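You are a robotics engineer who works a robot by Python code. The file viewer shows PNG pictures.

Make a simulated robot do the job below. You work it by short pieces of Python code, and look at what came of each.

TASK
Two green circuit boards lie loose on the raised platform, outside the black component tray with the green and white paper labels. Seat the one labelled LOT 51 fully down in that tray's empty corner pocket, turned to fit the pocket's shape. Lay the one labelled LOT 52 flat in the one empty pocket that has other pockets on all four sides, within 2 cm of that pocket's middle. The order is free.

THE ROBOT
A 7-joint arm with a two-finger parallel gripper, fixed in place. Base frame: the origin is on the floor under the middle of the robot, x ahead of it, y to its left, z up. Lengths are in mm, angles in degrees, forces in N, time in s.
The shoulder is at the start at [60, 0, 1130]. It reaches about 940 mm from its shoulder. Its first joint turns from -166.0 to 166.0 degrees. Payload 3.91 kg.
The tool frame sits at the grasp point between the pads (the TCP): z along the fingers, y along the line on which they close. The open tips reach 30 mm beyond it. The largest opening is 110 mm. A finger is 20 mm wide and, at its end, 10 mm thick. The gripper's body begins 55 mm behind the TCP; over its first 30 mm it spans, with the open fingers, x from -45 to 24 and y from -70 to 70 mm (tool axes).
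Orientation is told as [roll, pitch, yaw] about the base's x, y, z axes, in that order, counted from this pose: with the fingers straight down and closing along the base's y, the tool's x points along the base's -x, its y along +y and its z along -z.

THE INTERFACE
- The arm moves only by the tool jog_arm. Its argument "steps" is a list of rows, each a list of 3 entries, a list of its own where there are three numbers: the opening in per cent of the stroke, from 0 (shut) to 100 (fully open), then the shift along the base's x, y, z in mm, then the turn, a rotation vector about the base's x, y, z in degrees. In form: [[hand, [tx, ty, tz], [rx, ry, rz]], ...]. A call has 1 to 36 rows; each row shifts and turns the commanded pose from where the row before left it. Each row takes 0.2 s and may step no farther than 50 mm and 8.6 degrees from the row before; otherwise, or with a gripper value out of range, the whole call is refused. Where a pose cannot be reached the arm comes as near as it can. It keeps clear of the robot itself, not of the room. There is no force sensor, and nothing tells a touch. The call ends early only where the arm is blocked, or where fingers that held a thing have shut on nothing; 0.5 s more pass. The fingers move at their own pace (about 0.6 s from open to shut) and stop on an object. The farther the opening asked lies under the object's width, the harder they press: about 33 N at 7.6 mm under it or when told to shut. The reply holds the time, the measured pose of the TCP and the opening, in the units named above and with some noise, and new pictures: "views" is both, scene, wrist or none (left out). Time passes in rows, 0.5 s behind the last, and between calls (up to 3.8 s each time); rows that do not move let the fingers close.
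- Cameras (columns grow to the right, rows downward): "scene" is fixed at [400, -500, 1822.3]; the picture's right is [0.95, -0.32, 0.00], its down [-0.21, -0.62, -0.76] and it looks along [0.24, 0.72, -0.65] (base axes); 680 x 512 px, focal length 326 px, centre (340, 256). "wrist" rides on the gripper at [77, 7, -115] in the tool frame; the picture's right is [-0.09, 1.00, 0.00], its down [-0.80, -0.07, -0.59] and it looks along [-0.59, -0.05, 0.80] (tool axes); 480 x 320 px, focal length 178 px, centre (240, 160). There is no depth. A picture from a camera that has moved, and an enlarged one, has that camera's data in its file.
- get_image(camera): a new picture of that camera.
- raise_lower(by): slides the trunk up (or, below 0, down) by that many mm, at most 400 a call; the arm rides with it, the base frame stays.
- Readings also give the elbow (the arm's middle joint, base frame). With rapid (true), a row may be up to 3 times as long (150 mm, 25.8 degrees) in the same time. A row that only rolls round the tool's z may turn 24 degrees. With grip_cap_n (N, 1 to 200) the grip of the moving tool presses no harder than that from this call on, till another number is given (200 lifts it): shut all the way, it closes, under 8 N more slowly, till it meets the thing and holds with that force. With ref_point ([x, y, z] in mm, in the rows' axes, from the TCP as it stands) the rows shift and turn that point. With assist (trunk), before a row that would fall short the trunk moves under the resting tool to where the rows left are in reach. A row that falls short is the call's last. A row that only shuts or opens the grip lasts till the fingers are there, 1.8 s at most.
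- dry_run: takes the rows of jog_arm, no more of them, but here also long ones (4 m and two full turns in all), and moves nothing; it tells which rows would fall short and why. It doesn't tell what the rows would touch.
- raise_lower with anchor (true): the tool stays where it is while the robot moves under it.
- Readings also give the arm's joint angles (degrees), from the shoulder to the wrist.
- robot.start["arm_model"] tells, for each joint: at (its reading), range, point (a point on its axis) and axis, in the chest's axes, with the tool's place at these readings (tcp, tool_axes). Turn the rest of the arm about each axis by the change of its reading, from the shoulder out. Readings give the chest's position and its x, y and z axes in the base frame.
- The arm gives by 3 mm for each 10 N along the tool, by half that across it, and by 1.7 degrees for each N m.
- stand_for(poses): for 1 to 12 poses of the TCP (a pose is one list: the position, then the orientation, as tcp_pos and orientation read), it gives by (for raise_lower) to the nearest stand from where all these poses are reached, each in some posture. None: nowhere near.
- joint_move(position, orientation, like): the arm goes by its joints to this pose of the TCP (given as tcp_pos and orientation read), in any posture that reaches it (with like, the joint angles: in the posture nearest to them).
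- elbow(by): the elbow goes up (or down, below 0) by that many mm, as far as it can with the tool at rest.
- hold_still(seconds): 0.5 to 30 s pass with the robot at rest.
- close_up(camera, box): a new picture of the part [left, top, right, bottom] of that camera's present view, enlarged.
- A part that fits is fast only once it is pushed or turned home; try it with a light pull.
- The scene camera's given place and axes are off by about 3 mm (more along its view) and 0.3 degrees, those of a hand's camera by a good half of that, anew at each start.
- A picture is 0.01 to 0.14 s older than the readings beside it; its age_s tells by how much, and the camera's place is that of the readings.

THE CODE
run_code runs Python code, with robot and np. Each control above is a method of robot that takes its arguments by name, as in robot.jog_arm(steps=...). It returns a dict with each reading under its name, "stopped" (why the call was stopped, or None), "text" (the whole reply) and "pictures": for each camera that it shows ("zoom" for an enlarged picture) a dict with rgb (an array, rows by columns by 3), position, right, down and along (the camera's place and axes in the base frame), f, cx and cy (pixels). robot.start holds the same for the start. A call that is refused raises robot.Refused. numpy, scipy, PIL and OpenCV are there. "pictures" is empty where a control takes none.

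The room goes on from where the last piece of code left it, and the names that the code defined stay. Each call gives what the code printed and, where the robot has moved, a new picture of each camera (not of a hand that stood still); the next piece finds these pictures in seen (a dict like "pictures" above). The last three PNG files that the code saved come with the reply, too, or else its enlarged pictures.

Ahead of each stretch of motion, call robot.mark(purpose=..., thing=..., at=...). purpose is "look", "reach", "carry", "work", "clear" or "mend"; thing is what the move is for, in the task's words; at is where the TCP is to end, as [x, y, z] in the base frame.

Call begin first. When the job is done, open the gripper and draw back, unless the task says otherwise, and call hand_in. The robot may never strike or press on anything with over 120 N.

Request:
begin()

```text
The code runs in /workdir/runs/start0.
t: 0.0
tcp_pos: [243.2, 233.2, 1462.8]
orientation: [0.0, -0.1, -0.1]
width: 110.1
joint angles: [-34.2, -8.9, 13.9, 78.4, 2.3, 110.2, 48.8]
elbow: [35.4, -4.0, 1512.6]
trunk travel left (down, up): [-575.0, 35.0]
chest position: [0.2, 0.5, 1130.4]
chest axes: [[1.0, -0.0002, 0.0], [0.0002, 1.0, -0.0001], [0.0, 0.0001, 1.0]]
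at 0 s; pictures: scene, wrist
```

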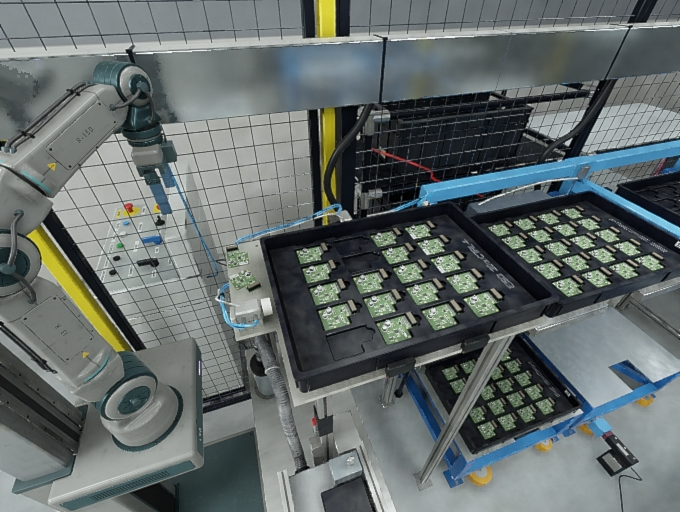

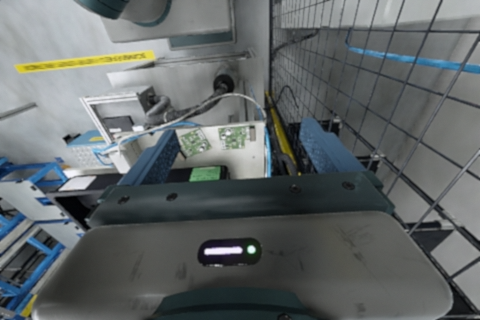

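```python
print(robot.start.keys())
for k,v in robot.start.items():
    if k!='pictures': print(k,v)
for c,p in robot.start['pictures'].items():
    print(c,{k:v for k,v in p.items() if k!='rgb'})
from PIL import Image
def cu(cam,box,name):
    r=robot.close_up(camera=cam,box=box)
    p=r['pictures']['zoom']
    Image.fromarray(p['rgb']).save(name)
    print(name,p['rgb'].shape,{k:v for k,v in p.items() if k!='rgb'})
    return p
z1=cu('scene',[205,235,295,305],'z1.png')
z2=cu('scene',[250,190,570,400],'z2.png')
z3=cu('wrist',[165,110,265,185],'z3.png')
```

```text
dict_keys(['stopped', 'text', 't', 'tcp_pos', 'orientation', 'width', 'joint angles', 'elbow', 'trunk travel left (down, up)', 'chest position', 'chest axes', 'pictures', 'arm_model'])
stopped None
text t: 0.0
tcp_pos: [243.2, 233.2, 1462.8]
orientation: [0.0, -0.1, -0.1]
width: 110.1
joint angles: [-34.2, -8.9, 13.9, 78.4, 2.3, 110.2, 48.8]
elbow: [35.4, -4.0, 1512.6]
trunk travel left (down, up): [-575.0, 35.0]
chest position: [0.2, 0.5, 1130.4]
chest axes: [[1.0, -0.0002, 0.0], [0.0002, 1.0, -0.0001], [0.0, 0.0001, 1.0]]
t 0.0
tcp_pos [243.2, 233.2, 1462.8]
orientation [0.0, -0.1, -0.1]
width 110.1
joint angles [-34.2, -8.9, 13.9, 78.4, 2.3, 110.2, 48.8]
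elbow [35.4, -4.0, 1512.6]
trunk travel left (down, up) [-575.0, 35.0]
chest position [0.2, 0.5, 1130.4]
chest axes [[1.0, -0.0002, 0.0], [0.0002, 1.0, -0.0001], [0.0, 0.0001, 1.0]]
arm_model {'at': [-34.19, -8.87, 13.95, 78.37, 2.3, 110.23, 48.82], 'range': [[-164.0, 164.0], [-84.0, 118.0], [-147.0, 147.0], [2.0, 147.0], [-164.0, 164.0], [-115.0, 115.0], [-172.0, 172.0]], 'point': [[60.0, -0.1, -159.9], [60.0, -0.1, 0.1], [45.5, -10.0, 112.7], [36.4, -5.2, 381.2], [95.9, 65.0, 455.3], [243.1, 232.9, 537.6], [243.1, 232.9, 467.6]], 'axis': [[0.0, 0.0001, -1.0], [-0.562, 0.8271, 0.0001], [-0.1275, -0.0868, 0.988], [-0.7424, 0.6689, -0.0371], [0.6185, 0.7056, 0.3458], [-0.7522, 0.659, 0.0005], [-0.0004, 0.0003, -1.0]], 'slides': [False, False, False, False, False, False, False], 'tcp': [243.0, 233.0, 332.6], 'tool_axes': [[-1.0, 0.0008, 0.0004], [0.0008, 1.0, 0.0003], [-0.0004, 0.0003, -1.0]]}
scene {'position': array([ 400. , -500. , 1822.3]), 'right': array([ 0.9461, -0.3238,  0.    ]), 'down': array([-0.2117, -0.6186, -0.7566]), 'along': array([ 0.245 ,  0.7159, -0.6538]), 'f': 326.0, 'cx': 340.0, 'cy': 256.0, 'age_s': 0.083}
wrist {'position': array([ 166. ,  240.5, 1579.1]), 'right': array([0.0878, 0.9961, 0.0011]), 'down': array([ 0.8011, -0.0713,  0.5943]), 'along': array([ 0.5922, -0.0513, -0.8042]), 'f': 178.2, 'cx': 240.0, 'cy': 160.0, 'age_s': 0.05}
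z1.png (512, 680, 3) {'position': array([ 400. , -500. , 1822.3]), 'right': array([ 0.9461, -0.3238,  0.    ]), 'down': array([-0.2117, -0.6186, -0.7566]), 'along': array([ 0.245 ,  0.7159, -0.6538]), 'f': 2384.2, 'cx': 998.3, 'cy': 153.6, 'age_s': 0.083}
z2.png (512, 680, 3) {'position': array([ 400. , -500. , 1822.3]), 'right': array([ 0.9461, -0.3238,  0.    ]), 'down': array([-0.2117, -0.6186, -0.7566]), 'along': array([ 0.245 ,  0.7159, -0.6538]), 'f': 692.7, 'cx': 191.2, 'cy': 173.1, 'age_s': 0.083}
z3.png (320, 480, 3) {'position': array([ 166. ,  240.5, 1579.1]), 'right': array([0.0878, 0.9961, 0.0011]), 'down': array([ 0.8011, -0.0713,  0.5943]), 'along': array([ 0.5922, -0.0513, -0.8042]), 'f': 760.2, 'cx': 346.7, 'cy': 213.3, 'age_s': 0.05}
at 0 s; pictures: z1.png, z2.png, z3.png
```

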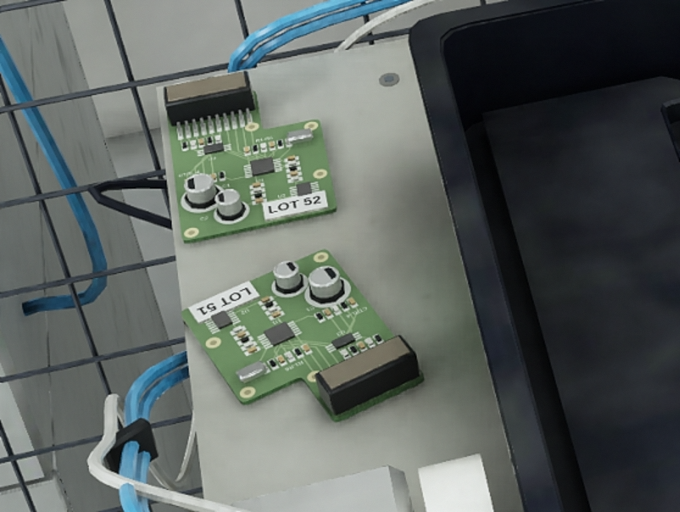

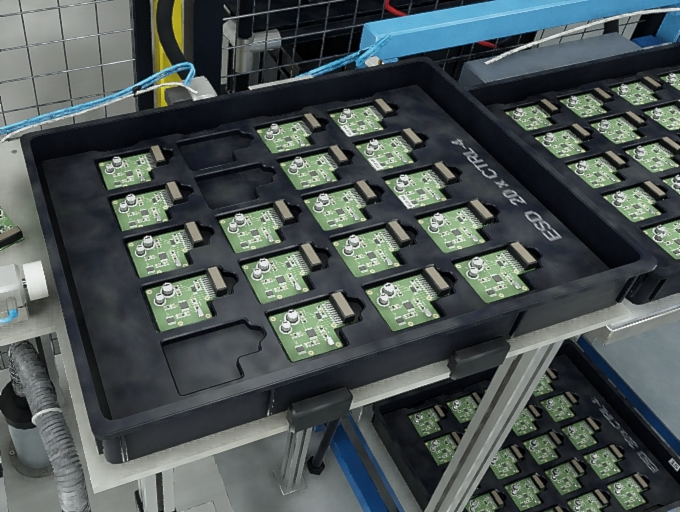

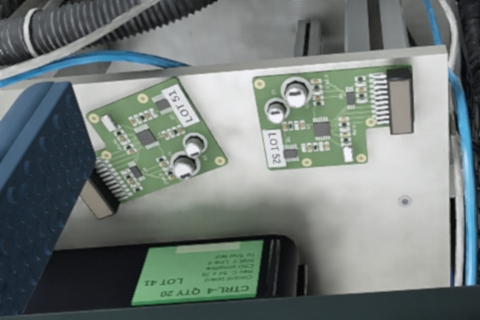

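```python
z4=cu('scene',[305,295,395,370],'z4.png')
z5=cu('scene',[320,225,410,295],'z5.png')
z6=cu('scene',[360,295,450,365],'z6.png')
```

```text
z4.png (512, 680, 3) {'position': array([ 400. , -500. , 1822.3]), 'right': array([ 0.9461, -0.3238,  0.    ]), 'down': array([-0.2117, -0.6186, -0.7566]), 'along': array([ 0.245 ,  0.7159, -0.6538]), 'f': 2225.3, 'cx': 271.7, 'cy': -266.2, 'age_s': 0.083}
z5.png (512, 680, 3) {'position': array([ 400. , -500. , 1822.3]), 'right': array([ 0.9461, -0.3238,  0.    ]), 'down': array([-0.2117, -0.6186, -0.7566]), 'along': array([ 0.245 ,  0.7159, -0.6538]), 'f': 2384.2, 'cx': 157.1, 'cy': 226.7, 'age_s': 0.083}
z6.png (512, 680, 3) {'position': array([ 400. , -500. , 1822.3]), 'right': array([ 0.9461, -0.3238,  0.    ]), 'down': array([-0.2117, -0.6186, -0.7566]), 'along': array([ 0.245 ,  0.7159, -0.6538]), 'f': 2384.2, 'cx': -135.4, 'cy': -285.3, 'age_s': 0.083}
at 0 s; pictures: z4.png, z5.png, z6.png
```

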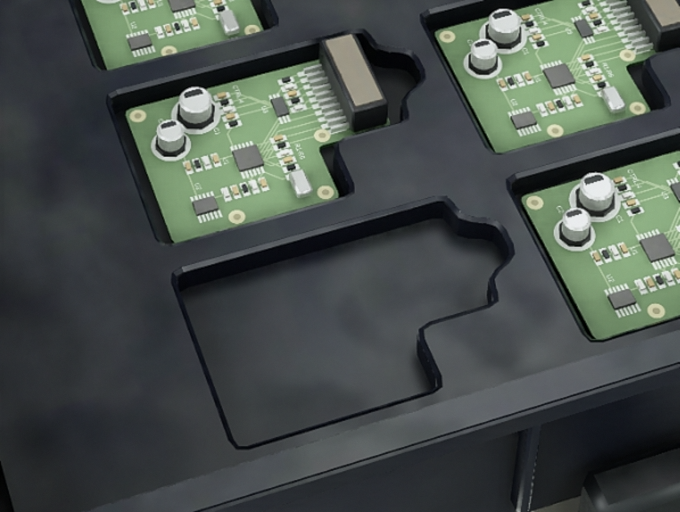

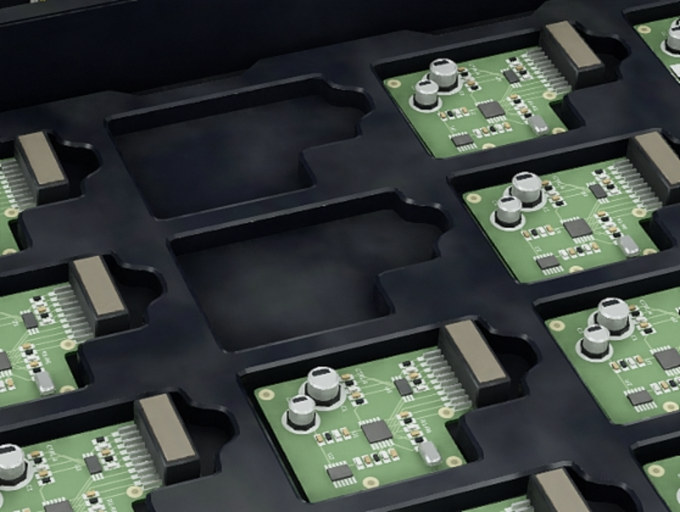

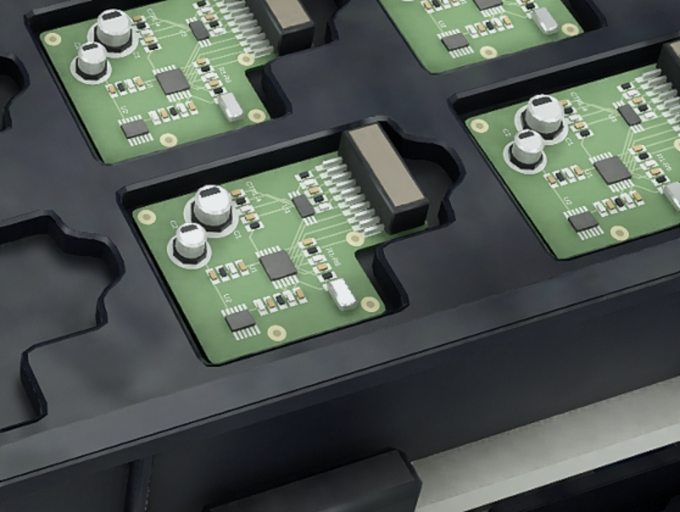

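```python
w52=cu('wrist',[213,118,261,154],'w52.png')
w51=cu('wrist',[170,124,218,160],'w51.png')
def up(p,name,s=2,box=None):
    im=Image.fromarray(p['rgb'])
    if box: im=im.crop(box)
    im.resize((int(im.width*s),int(im.height*s)),Image.BICUBIC).save(name)
up(w52,'w52.png');up(w51,'w51.png')
up(z1,'z1.png',3,(140,50,450,440))
```

```text
w52.png (320, 480, 3) {'position': array([ 166. ,  240.5, 1579.1]), 'right': array([0.0878, 0.9961, 0.0011]), 'down': array([ 0.8011, -0.0713,  0.5943]), 'along': array([ 0.5922, -0.0513, -0.8042]), 'f': 1583.8, 'cx': 266.7, 'cy': 373.3, 'age_s': 0.05}
w51.png (320, 480, 3) {'position': array([ 166. ,  240.5, 1579.1]), 'right': array([0.0878, 0.9961, 0.0011]), 'down': array([ 0.8011, -0.0713,  0.5943]), 'along': array([ 0.5922, -0.0513, -0.8042]), 'f': 1583.8, 'cx': 648.9, 'cy': 320.0, 'age_s': 0.05}
at 0 s; pictures: w52.png, w51.png, z1.png
```

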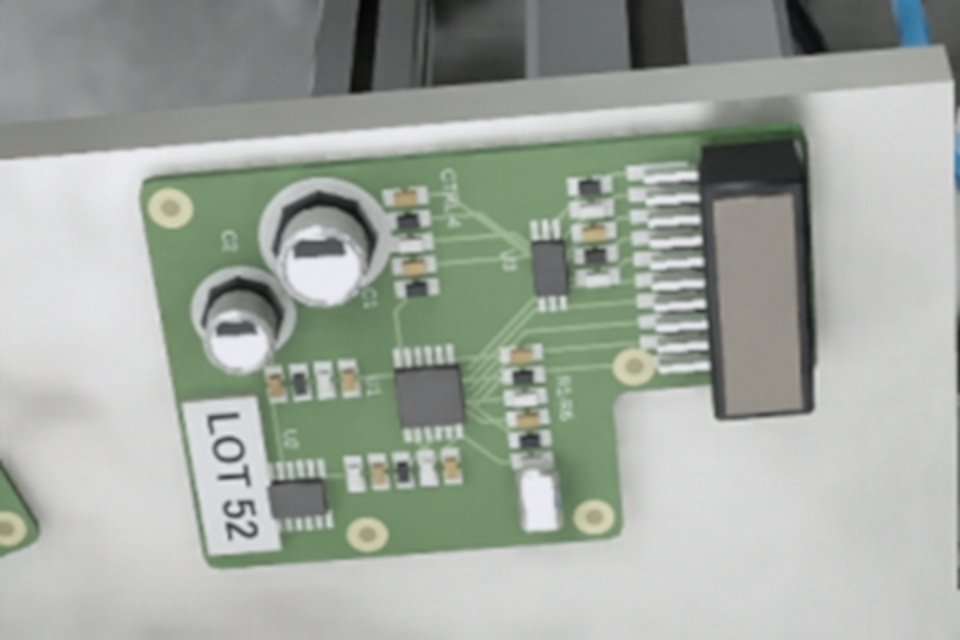

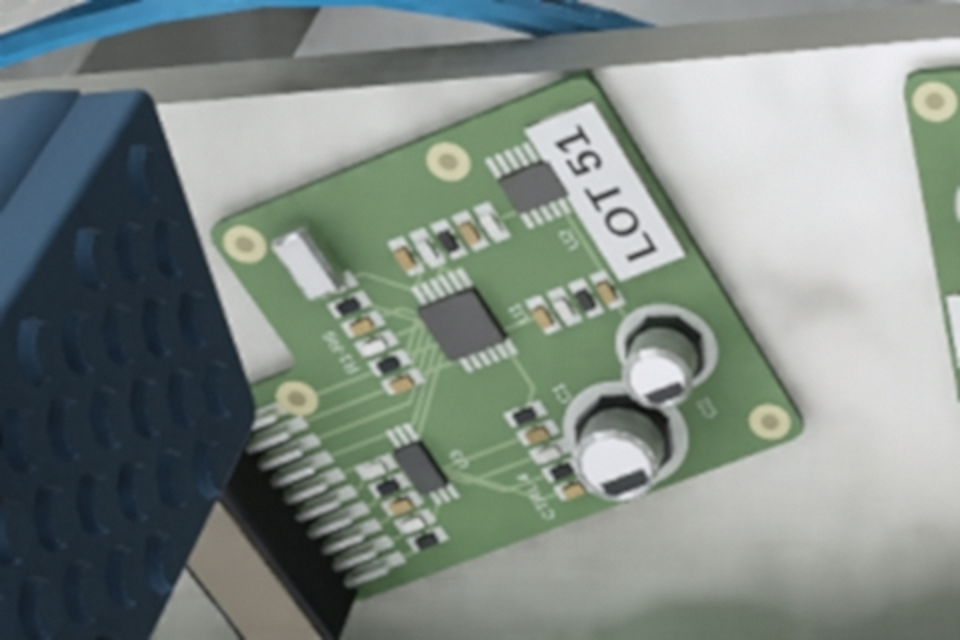

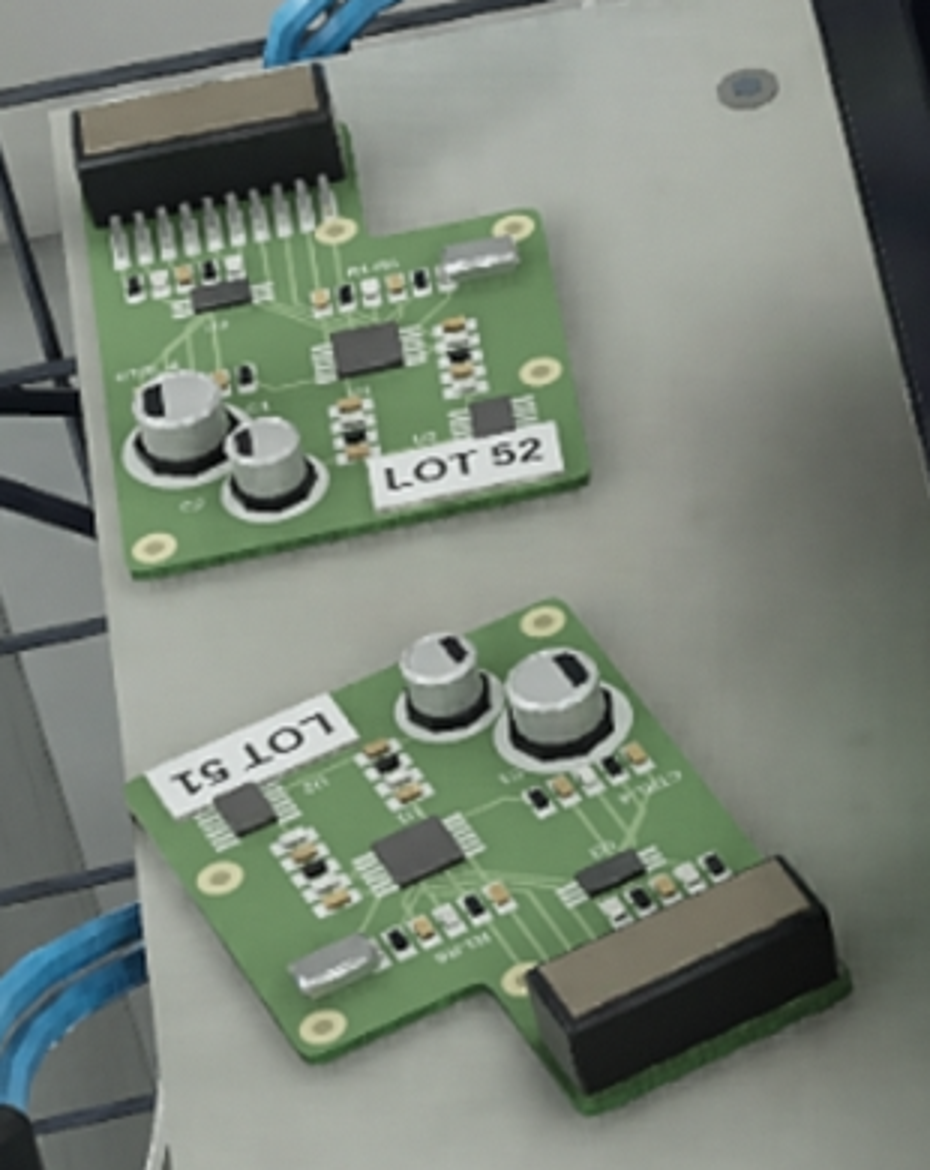

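```python
import cv2
from scipy.optimize import least_squares
from scipy.spatial.transform import Rotation as Rot
def ray(p,uv):
    d=p['along']+p['right']*(uv[0]-p['cx'])/p['f']+p['down']*(uv[1]-p['cy'])/p['f']
    return np.array(p['position'],float),d/np.linalg.norm(d)
def proj(p,X):
    X=np.asarray(X,float)-p['position']
    M=np.linalg.inv(np.stack([p['right'],p['down'],p['along']],1))
    c=X@M.T
    return np.stack([p['cx']+p['f']*c[...,0]/c[...,2],p['cy']+p['f']*c[...,1]/c[...,2]],-1)
def onz(p,uv,z):
    o,d=ray(p,uv); return o+d*(z-o[2])/d[2]
def tri(obs):
    A=np.zeros((3,3));b=np.zeros(3);rs=[ray(p,uv) for p,uv in obs]
    for o,d in rs:
        M=np.eye(3)-np.outer(d,d);A+=M;b+=M@o
    X=np.linalg.solve(A,b)
    return X,[np.linalg.norm(np.cross(X-o,d)) for o,d in rs]
np.set_printoptions(precision=2,suppress=True,linewidth=150)
def ring(p,uv,r=9):
    # centroid of gold ring (continuous coordinates, pixel centre = +0.5)
    im=p['rgb'].astype(float); u,v=uv
    for it in range(3):
        s=4
        pat=cv2.getRectSubPix(im.astype(np.float32),(2*r+1,2*r+1),(u-.5,v-.5))
        pat=cv2.resize(pat,None,fx=s,fy=s,interpolation=cv2.INTER_CUBIC)
        g=pat[...,0]/(pat[...,1]+1)
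        R=pat[...,0]
        n=pat.shape[0];yy,xx=np.mgrid[:n,:n];rr=np.hypot(xx-(n-1)/2,yy-(n-1)/2)/s
        hi=np.percentile(R[rr<r*.6],85);lo=np.percentile(R[(rr>r*.8)],40)
        m=((R>(hi+lo)/2)&(pat[...,0]-pat[...,2]>18)&(rr<r)).astype(np.uint8)
        cs,_=cv2.findContours(m,cv2.RETR_EXTERNAL,cv2.CHAIN_APPROX_NONE)
        c=max(cs,key=cv2.contourArea); h=cv2.convexHull(c); M=cv2.moments(h)
        u+= (M['m10']/M['m00']-(n-1)/2)/s; v+=(M['m01']/M['m00']-(n-1)/2)/s
    return np.array([u,v])
# ring order: A corner by caps, B by label, C by crystal, D by the connector
s52=[np.array([140,50])+np.array(q)/3 for q in [(154,548),(540,371),(513,228),(335,230)]]
s51=[np.array([140,50])+np.array(q)/3 for q in [(542,621),(220,878),(323,1027),(523,979)]]
q52=[np.array(q)/2 for q in [(170,208),(367,535),(594,517),(633,367)]]
q51=[np.array(q)/2 for q in [(770,422),(448,162),(244,244),(297,398)]]
P={}
for nm,S,Q,w in (('52',s52,q52,w52),('51',s51,q51,w51)):
    L=[]
    for a,b in zip(S,Q):
        a2=ring(z1,a,11);b2=ring(w,b,15)
        X,e=tri([(z1,a),(w,b)]);L.append(X)
        print(nm,X,np.array(e),a2-a,b2-b)
    P[nm]=np.array(L)
    print(np.linalg.norm(P[nm][:,None]-P[nm][None],axis=2))
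```

```text
52 [ 330.2   183.94 1245.55] [0.08 0.08] [0.21 0.04] [0.26 0.15]
52 [ 377.26  201.44 1245.42] [0.09 0.09] [0.18 0.23] [ 0.23 -0.18]
52 [ 377.23  229.92 1245.43] [0.2 0.2] [ 0.31 -0.14] [0.33 0.15]
52 [ 356.17  236.23 1245.83] [0.2 0.2] [0.28 0.36] [ 0.43 -0.07]
[[ 0.   50.21 65.77 58.38]
 [50.21  0.   28.47 40.68]
 [65.77 28.47  0.   21.99]
 [58.38 40.68 21.99  0.  ]]
51 [ 372.27  156.59 1245.21] [0.09 0.09] [0.33 0.25] [ 0.02 -0.07]
51 [ 332.9   125.5  1245.22] [0.28 0.28] [0.03 0.07] [ 0.2  -0.14]
51 [ 341.64   98.34 1245.01] [0.29 0.29] [-0.    0.21] [0.34 0.14]
51 [ 363.47   98.68 1244.99] [0.33 0.33] [-1.58  0.05] [0.11 0.26]
[[ 0.   50.16 65.81 58.57]
 [50.16  0.   28.53 40.67]
 [65.81 28.53  0.   21.83]
 [58.57 40.67 21.83  0.  ]]
at 0 s; pictures: none, as the robot has not moved
```

```python
def S(q): return np.array([140,50])+np.array(q)/3
def W(q): return np.array(q)/2
# tan top of 52: corners
for a,b in [((82,118),(795,192)),((87,154),(714,197)),((320,107),(726,415)),((311,66),(804,409))]:
    print(tri([(z1,S(a)),(w52,W(b))]))
print('caps',tri([(z1,S((180,402))),(w52,W((322,270)))]),tri([(z1,S((263,443))),(w52,W((239,346)))]))
print('screw',tri([(z1,S((747,88))),(z3,(405,201.5))]))
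from PIL import ImageDraw
def topdown(p,z,x0,x1,y0,y1,s=10,grid=10,name=None):
    xs=x0+(np.arange(int((x1-x0)*s))+.5)/s; ys=y1-(np.arange(int((y1-y0)*s))+.5)/s
    X,Y=np.meshgrid(xs,ys);uv=proj(p,np.stack([X,Y,np.full_like(X,z)],-1)).astype(np.float32)-.5
    im=cv2.remap(p['rgb'],uv[...,0],uv[...,1],cv2.INTER_CUBIC)
    I=Image.fromarray(im);d=ImageDraw.Draw(I)
    if grid:
        for x in range(int(np.ceil(x0/grid)*grid),int(x1),grid):
            d.text(((x-x0)*s+2,2),str(x),fill=(255,255,0))
            for y in range(int(np.ceil(y0/grid)*grid),int(y1),grid):
                a,b=(x-x0)*s,(y1-y)*s
                d.line([a-3,b,a+3,b],fill=(255,0,0));d.line([a,b-3,a,b+3],fill=(255,0,0))
        for y in range(int(np.ceil(y0/grid)*grid),int(y1),grid): d.text((2,(y1-y)*s+2),str(y),fill=(255,255,0))
    if name: I.save(name)
    return im
topdown(w52,1245.5,315,395,170,270,10,10,'a.png')
topdown(z1,1245.4,315,405,65,270,6,10,'b.png');
```

```text
(array([ 329.35,  255.95, 1255.96]), [np.float64(0.03243702110276233), np.float64(0.03243702110255049)])
(array([ 329.2 ,  247.  , 1256.76]), [np.float64(0.38725144572571696), np.float64(0.3872514457256192)])
(array([ 357.47,  246.88, 1256.88]), [np.float64(0.3921990608512591), np.float64(0.3921990608512595)])
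(array([ 357.33,  255.97, 1256.76]), [np.float64(0.19894385475505336), np.float64(0.19894385475501092)])
caps (array([ 336.12,  201.33, 1252.47]), [np.float64(0.11925584391817781), np.float64(0.11925584391801822)]) (array([ 344.96,  190.38, 1252.67]), [np.float64(0.20494962913836878), np.float64(0.20494962913848036)])
screw (array([ 408.77,  251.47, 1242.97]), [np.float64(0.34194551475411006), np.float64(0.3419455147541624)])
at 0 s; pictures: a.png, b.png
```

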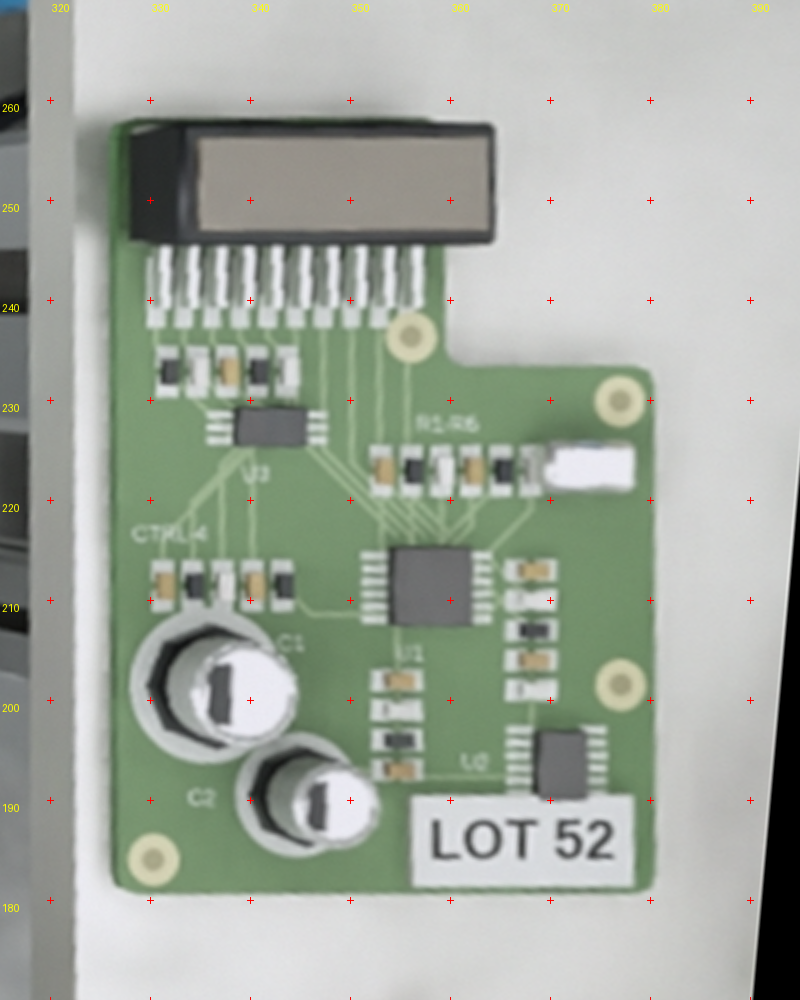

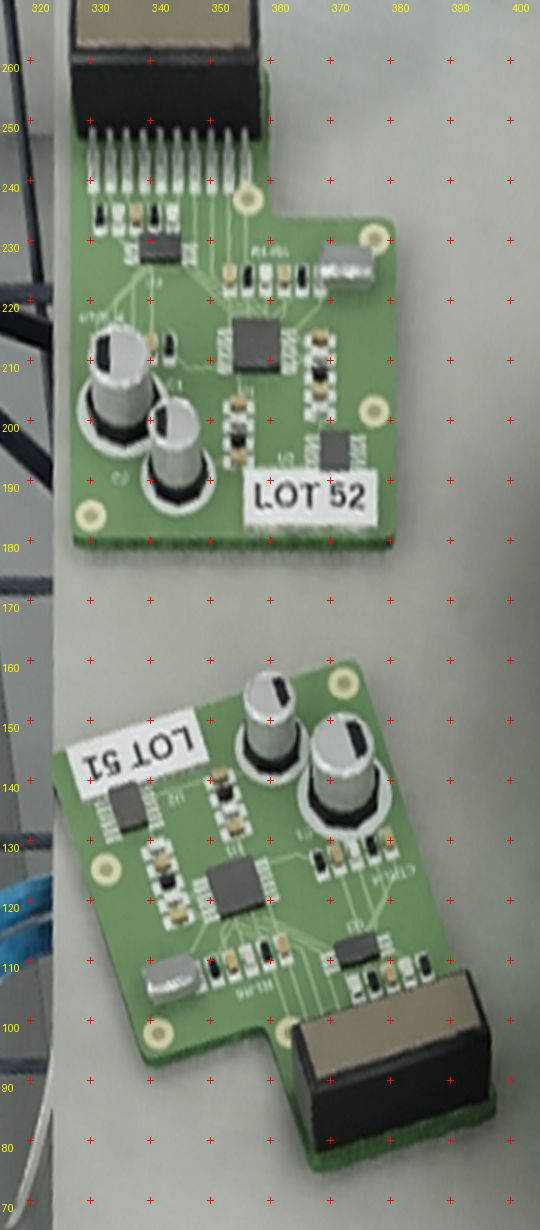

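```python
g1=cu('scene',[105,130,215,225],'g1.png')
c1=cu('scene',[322,320,380,364],'c1.png');up(c1,'c1.png',2)
c2=cu('scene',[333,243,390,286],'c2.png')
def bright(p,name,s=2,gam=.55,box=None):
    q=dict(p);q['rgb']=(255*(p['rgb']/255.)**gam).astype(np.uint8);up(q,name,s,box);return q
bright(c1,'c1.png');bright(c2,'c2.png');
```

```text
g1.png (512, 680, 3) {'position': array([ 400. , -500. , 1822.3]), 'right': array([ 0.95, -0.32,  0.  ]), 'down': array([-0.21, -0.62, -0.76]), 'along': array([ 0.24,  0.72, -0.65]), 'f': 1756.8, 'cx': 1310.1, 'cy': 679.1, 'age_s': 0.083}
c1.png (512, 680, 3) {'position': array([ 400. , -500. , 1822.3]), 'right': array([ 0.95, -0.32,  0.  ]), 'down': array([-0.21, -0.62, -0.76]), 'along': array([ 0.24,  0.72, -0.65]), 'f': 3793.1, 'cx': 212.0, 'cy': -744.7, 'age_s': 0.083}
c2.png (512, 680, 3) {'position': array([ 400. , -500. , 1822.3]), 'right': array([ 0.95, -0.32,  0.  ]), 'down': array([-0.21, -0.62, -0.76]), 'along': array([ 0.24,  0.72, -0.65]), 'f': 3881.3, 'cx': 84.0, 'cy': 154.8, 'age_s': 0.083}
at 0 s; pictures: g1.png, c1.png, c2.png
```

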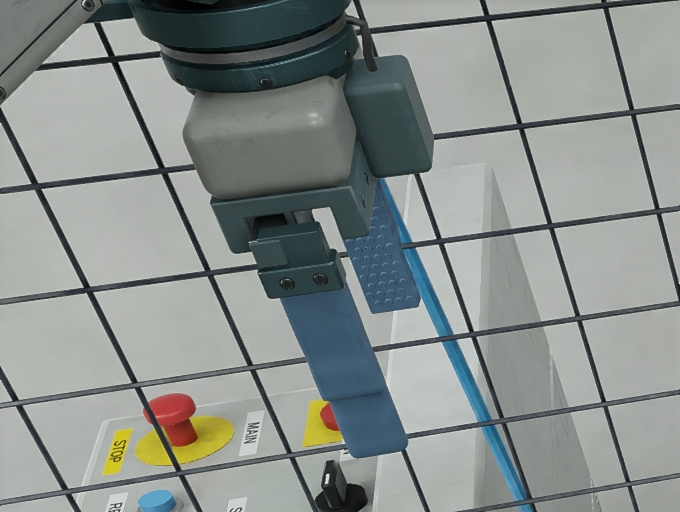

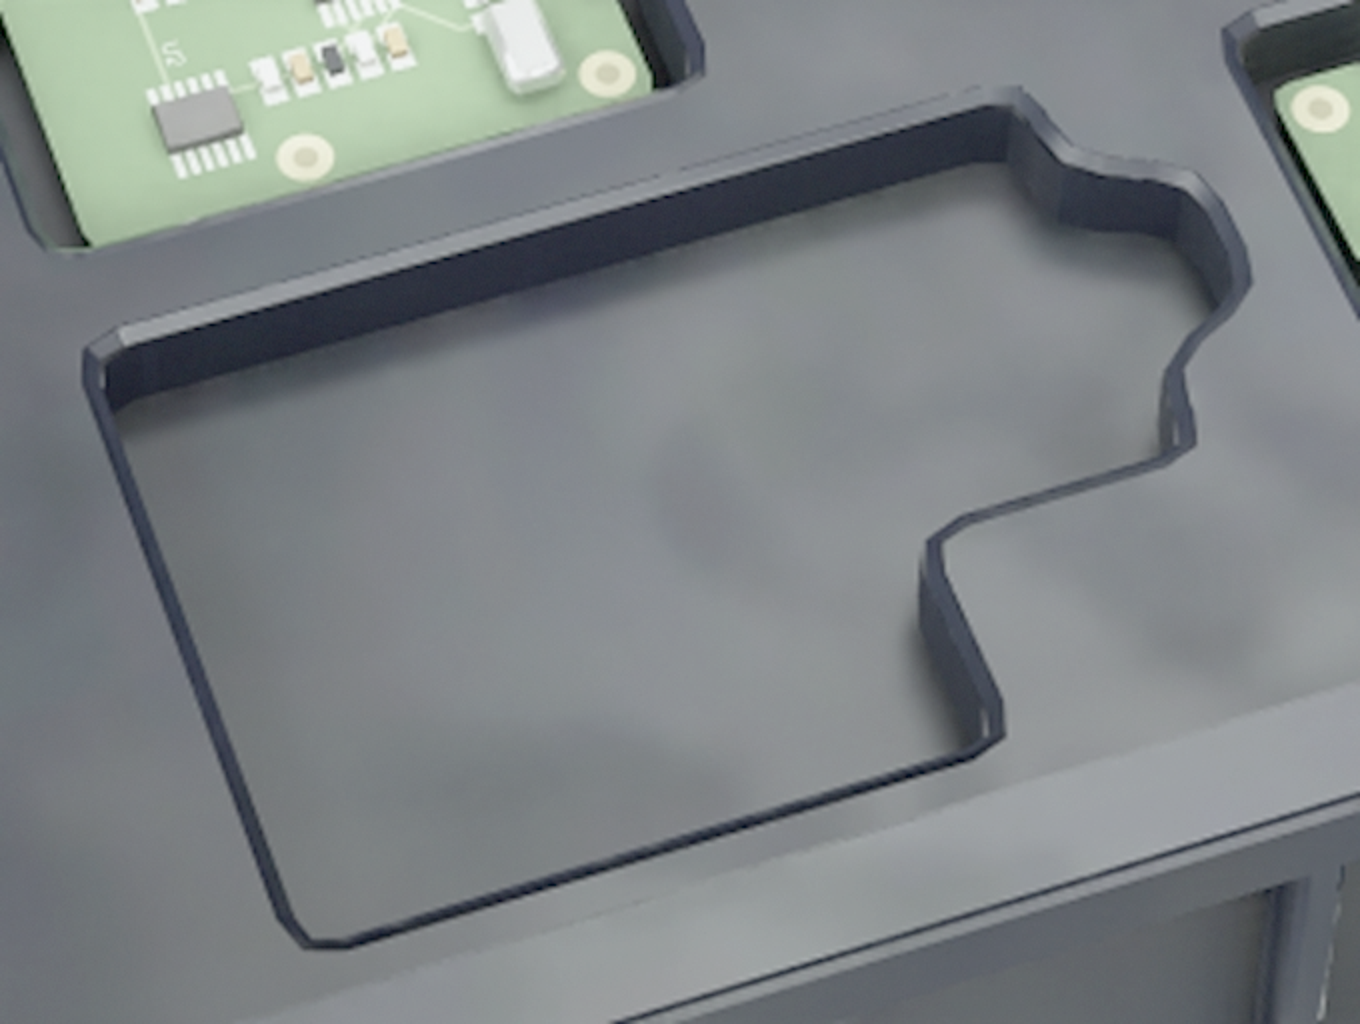

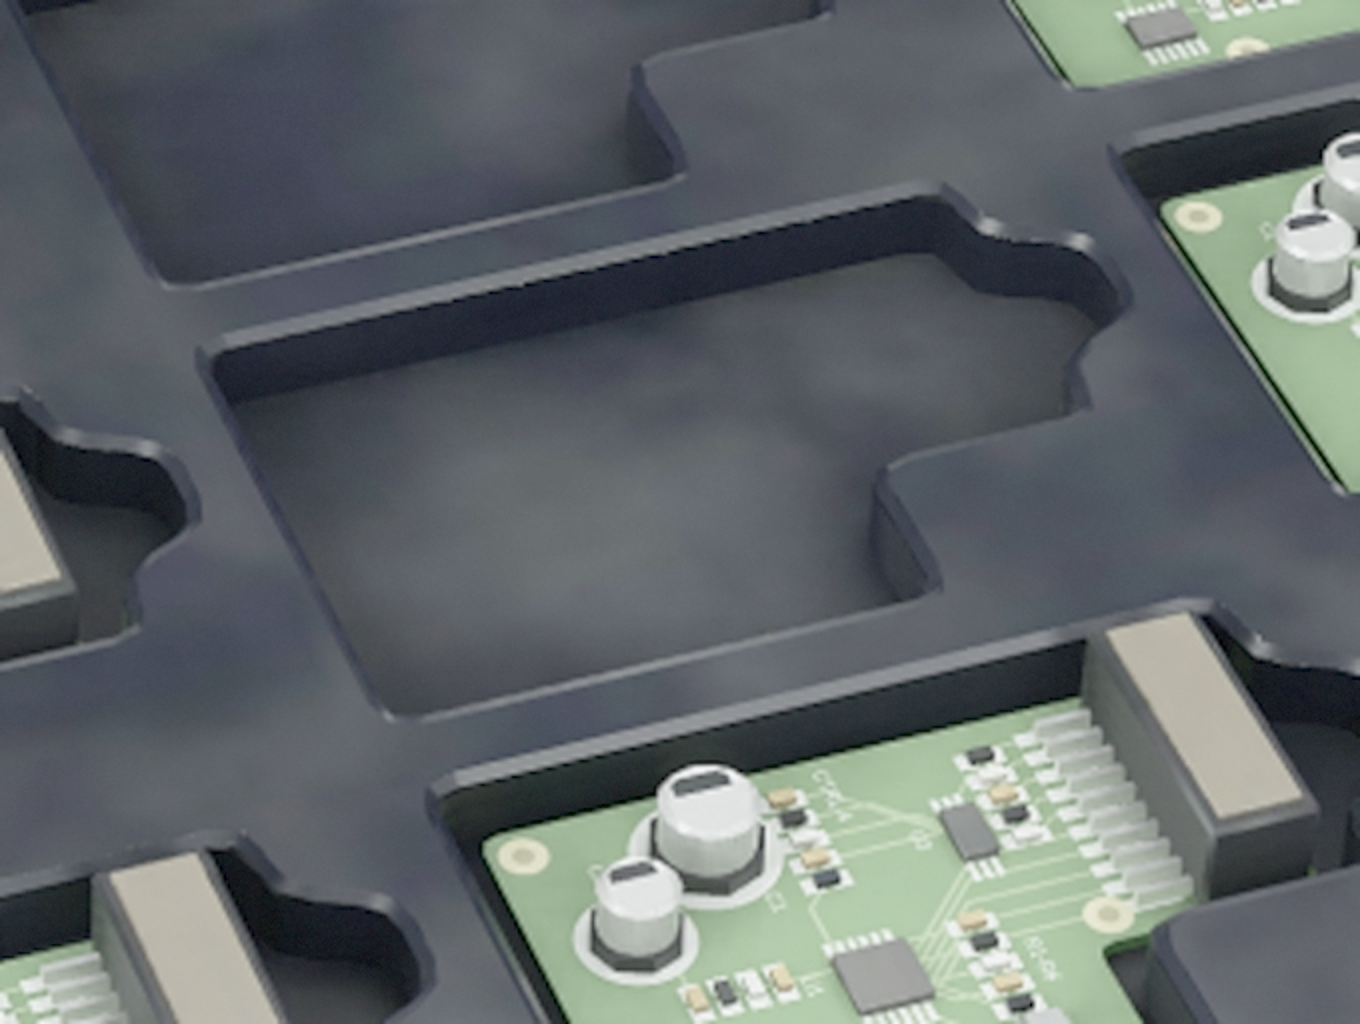

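```python
def Rz(a):
    a=np.radians(a);return np.array([[np.cos(a),-np.sin(a),0],[np.sin(a),np.cos(a),0],[0,0,1]])
# refined rings of loose boards
O={}
for nm,S_,Q,w in (('52',s52,q52,w52),('51',s51,q51,w51)):
    L=[];O[nm]=[]
    for i,(a,b) in enumerate(zip(S_,Q)):
        a2=ring(z1,a,11);b2=ring(w,b,15)
        if nm=='51' and i==3:a2=a+.2
        O[nm].append((a2,b2))
        X,e=tri([(z1,a2),(w,b2)]);L.append(X)
    P[nm]=np.array(L);print(P[nm])
# board frame from wrist picture of 52: origin board bbox centre, u toward connector
R52=np.array([onz(w52,b,1245.5) for a,b in O['52']])
print(R52)
ang=np.degrees(np.arctan2(*(R52[2]-R52[1])[1::-1]));print(ang)
ctr=np.array([353.65,219.45,1245.5])
RM=(R52-ctr)@Rz(90.1);print(RM)
def fit(p,uvs,idx,r=10,z=None):
    U=np.array([ring(p,u,r) for u in uvs])
    X0=onz(p,U.mean(0),1260)
    def f(v): return (proj(p,RM[idx]@Rz(v[3]).T+[v[0],v[1],v[2] if z is None else z])-U).ravel()
    s=least_squares(f,[*X0,0]);return s.x,np.abs(s.fun).max()
for p,uvs in [(z4,[(138,116),(237,217),(325,192),(322,135)]),(z4,[(447,36),(555,131),(640,108),(628,56)]),(z6,[(146,217),(277,333),(370,304),(355,239)]),(z5,[(266,394),(372,485),(454,461),(446,413)]),(z6,[(53,39),(168,141),(257,116),(246,60)])]:
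    try: print(fit(p,uvs,[0,1,2,3],12))
    except Exception as e: print(e)
```

```text
[[ 330.26  183.98 1245.48]
 [ 377.3   201.49 1245.26]
 [ 377.34  230.   1245.39]
 [ 356.26  236.31 1245.6 ]]
[[ 372.35  156.56 1245.07]
 [ 332.9   125.54 1245.15]
 [ 341.67   98.36 1244.93]
 [ 363.55   98.66 1244.93]]
[[ 330.35  184.01 1245.5 ]
 [ 377.06  201.49 1245.5 ]
 [ 377.02  229.92 1245.5 ]
 [ 356.14  236.25 1245.5 ]]
90.07397987184339
[[-35.4   23.36   0.  ]
 [-18.01 -23.38   0.  ]
 [ 10.43 -23.39   0.  ]
 [ 16.79  -2.52   0.  ]]
(array([ 541.53,  -83.4 , 1274.02,   -0.18]), np.float64(0.16466963931023315))
(array([ 646.38,  -83.68, 1273.02,   -0.37]), np.float64(0.118924652675787))
(array([ 646.34, -153.97, 1273.3 ,    0.1 ]), np.float64(0.22291673741023033))
(array([ 647.67,  -12.97, 1272.98,   -0.48]), np.float64(0.15096296150136368))
(array([ 646.27,  -84.01, 1273.39,   -0.36]), np.float64(0.17356738497005608))
at 0 s; pictures: none, as the robot has not moved
```

```python
zf=1271.5
def height_at(p,uv,XY):
    o,d=ray(p,uv);t=np.dot(XY[:2]-o[:2],d[:2])/np.dot(d[:2],d[:2]);return o+t*d
F=onz(c1,W((1006,160)),zf);print(F,height_at(c1,W((1008,104)),F))
F=onz(c1,W((1176,234)),zf);print(F,height_at(c1,W((1182,188)),F))
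F=onz(c1,W((1060,223)),zf);print(F,height_at(c1,W((1063,165)),F))
c1b=bright(c1,'t.png');c2b=bright(c2,'t.png')
topdown(c1b,1281,490,605,-195,-110,10,10,'a.png')
topdown(c2b,1281,595,710,15,100,10,10,'b.png')
topdown(bright(z2,'t.png'),1281,400,1030,-250,250,2,50,'c.png');
import os;os.remove('t.png')
```

```text
[ 582.78 -125.38 1271.5 ] [ 582.58 -125.28 1279.49]
[ 593.92 -137.59 1271.5 ] [ 594.   -137.64 1278.13]
[ 584.72 -133.2  1271.5 ] [ 584.54 -133.12 1279.78]
at 0 s; pictures: a.png, b.png, c.png
```

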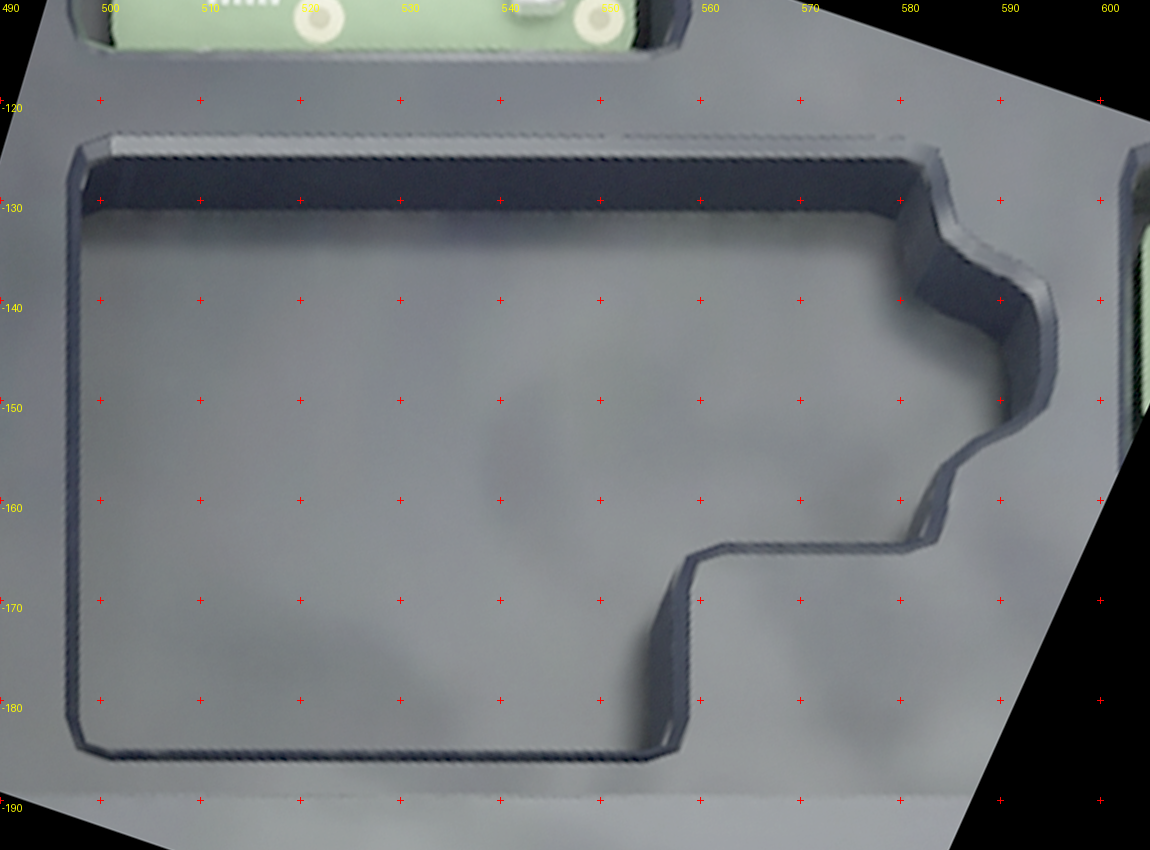

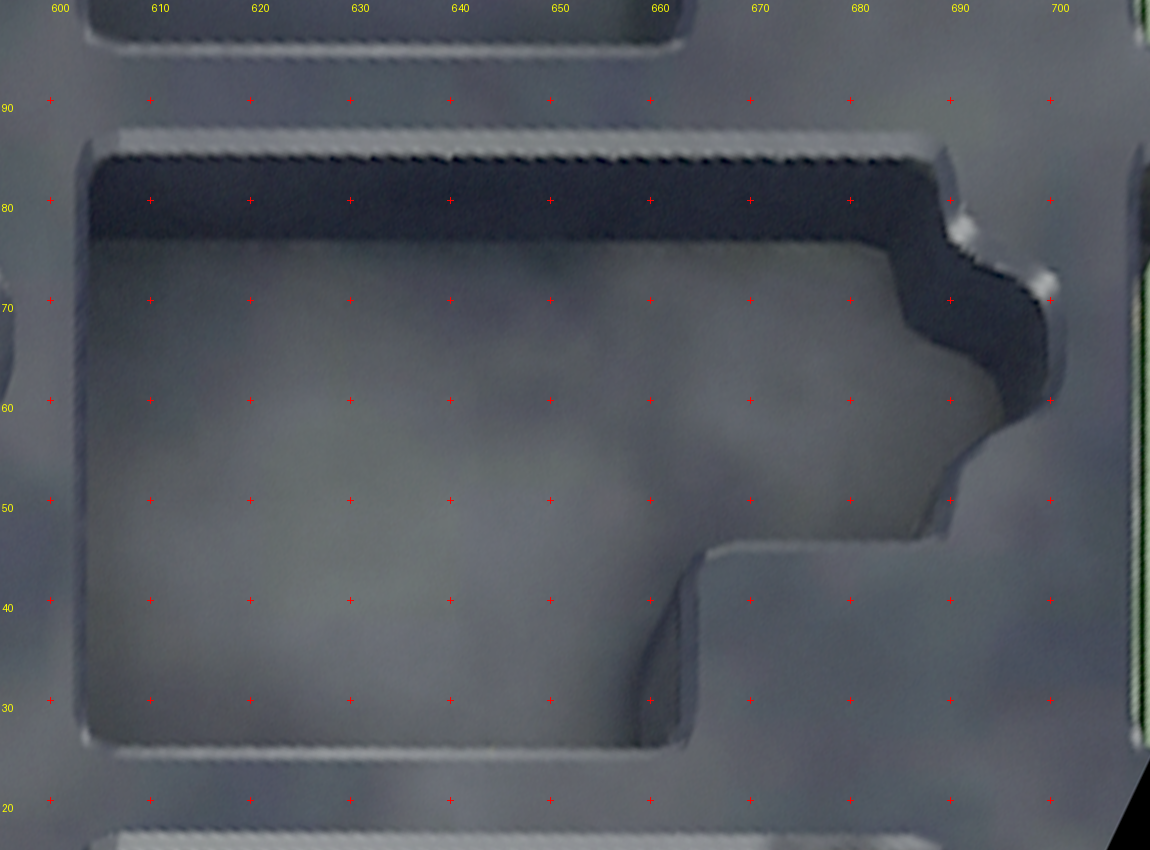

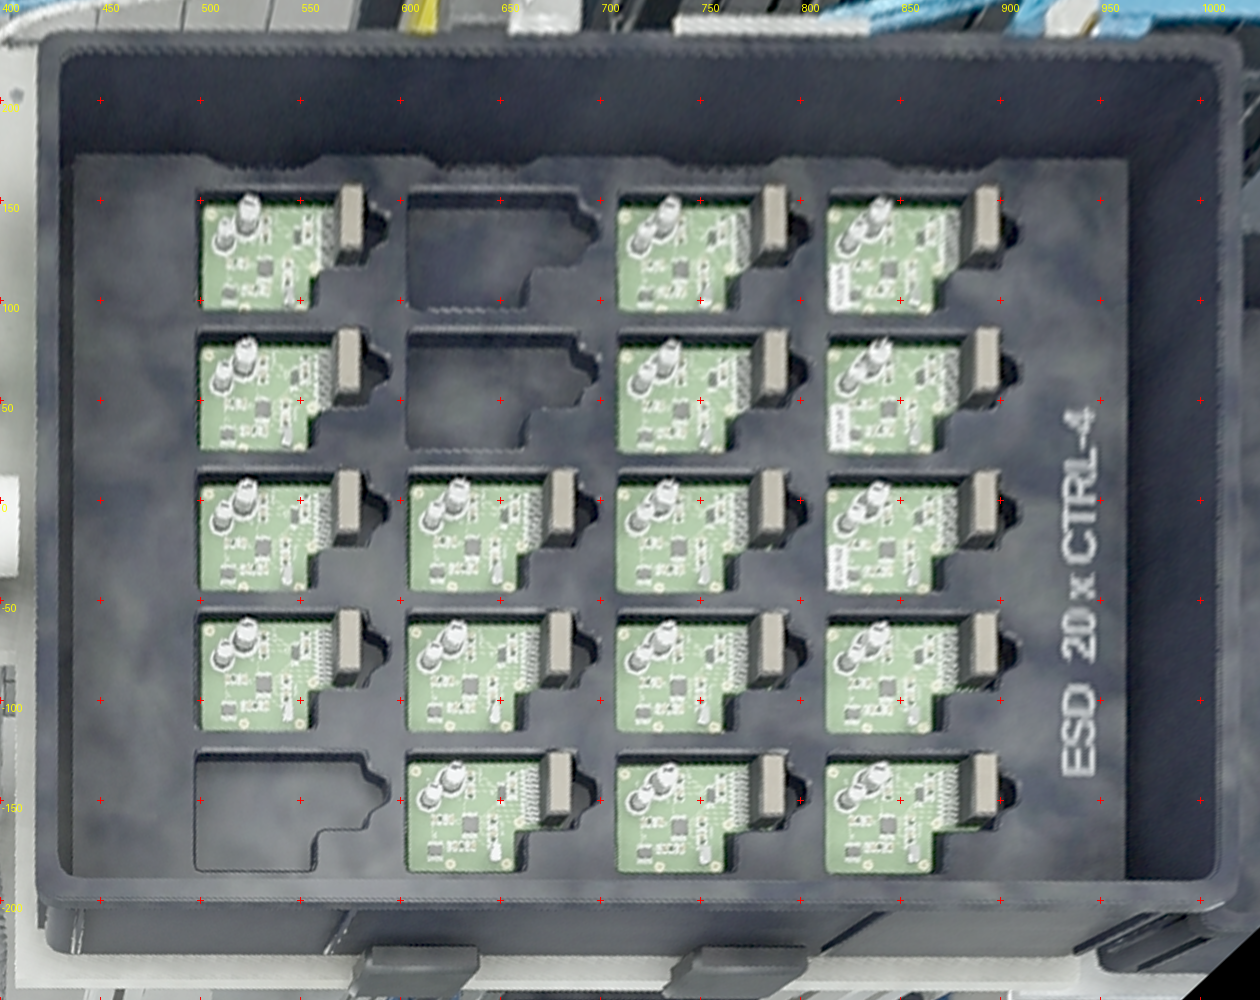

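```python
f1=cu('wrist',[280,105,385,180],'f1.png');up(f1,'f1.png')
f2=cu('wrist',[100,118,205,193],'f2.png');up(f2,'f2.png')
f3=cu('scene',[205,225,345,400],'f3.png');bright(f3,'f3.png',2,.7);
```

```text
f1.png (320, 480, 3) {'position': array([ 166. ,  240.5, 1579.1]), 'right': array([0.09, 1.  , 0.  ]), 'down': array([ 0.8 , -0.07,  0.59]), 'along': array([ 0.59, -0.05, -0.8 ]), 'f': 760.2, 'cx': -154.7, 'cy': 234.7, 'age_s': 0.05}
f2.png (320, 480, 3) {'position': array([ 166. ,  240.5, 1579.1]), 'right': array([0.09, 1.  , 0.  ]), 'down': array([ 0.8 , -0.07,  0.59]), 'along': array([ 0.59, -0.05, -0.8 ]), 'f': 760.2, 'cx': 613.3, 'cy': 179.2, 'age_s': 0.05}
f3.png (512, 680, 3) {'position': array([ 400. , -500. , 1822.3]), 'right': array([ 0.95, -0.32,  0.  ]), 'down': array([-0.21, -0.62, -0.76]), 'along': array([ 0.24,  0.72, -0.65]), 'f': 953.7, 'cx': 530.2, 'cy': 90.7, 'age_s': 0.083}
at 0 s; pictures: f1.png, f2.png, f3.png
```

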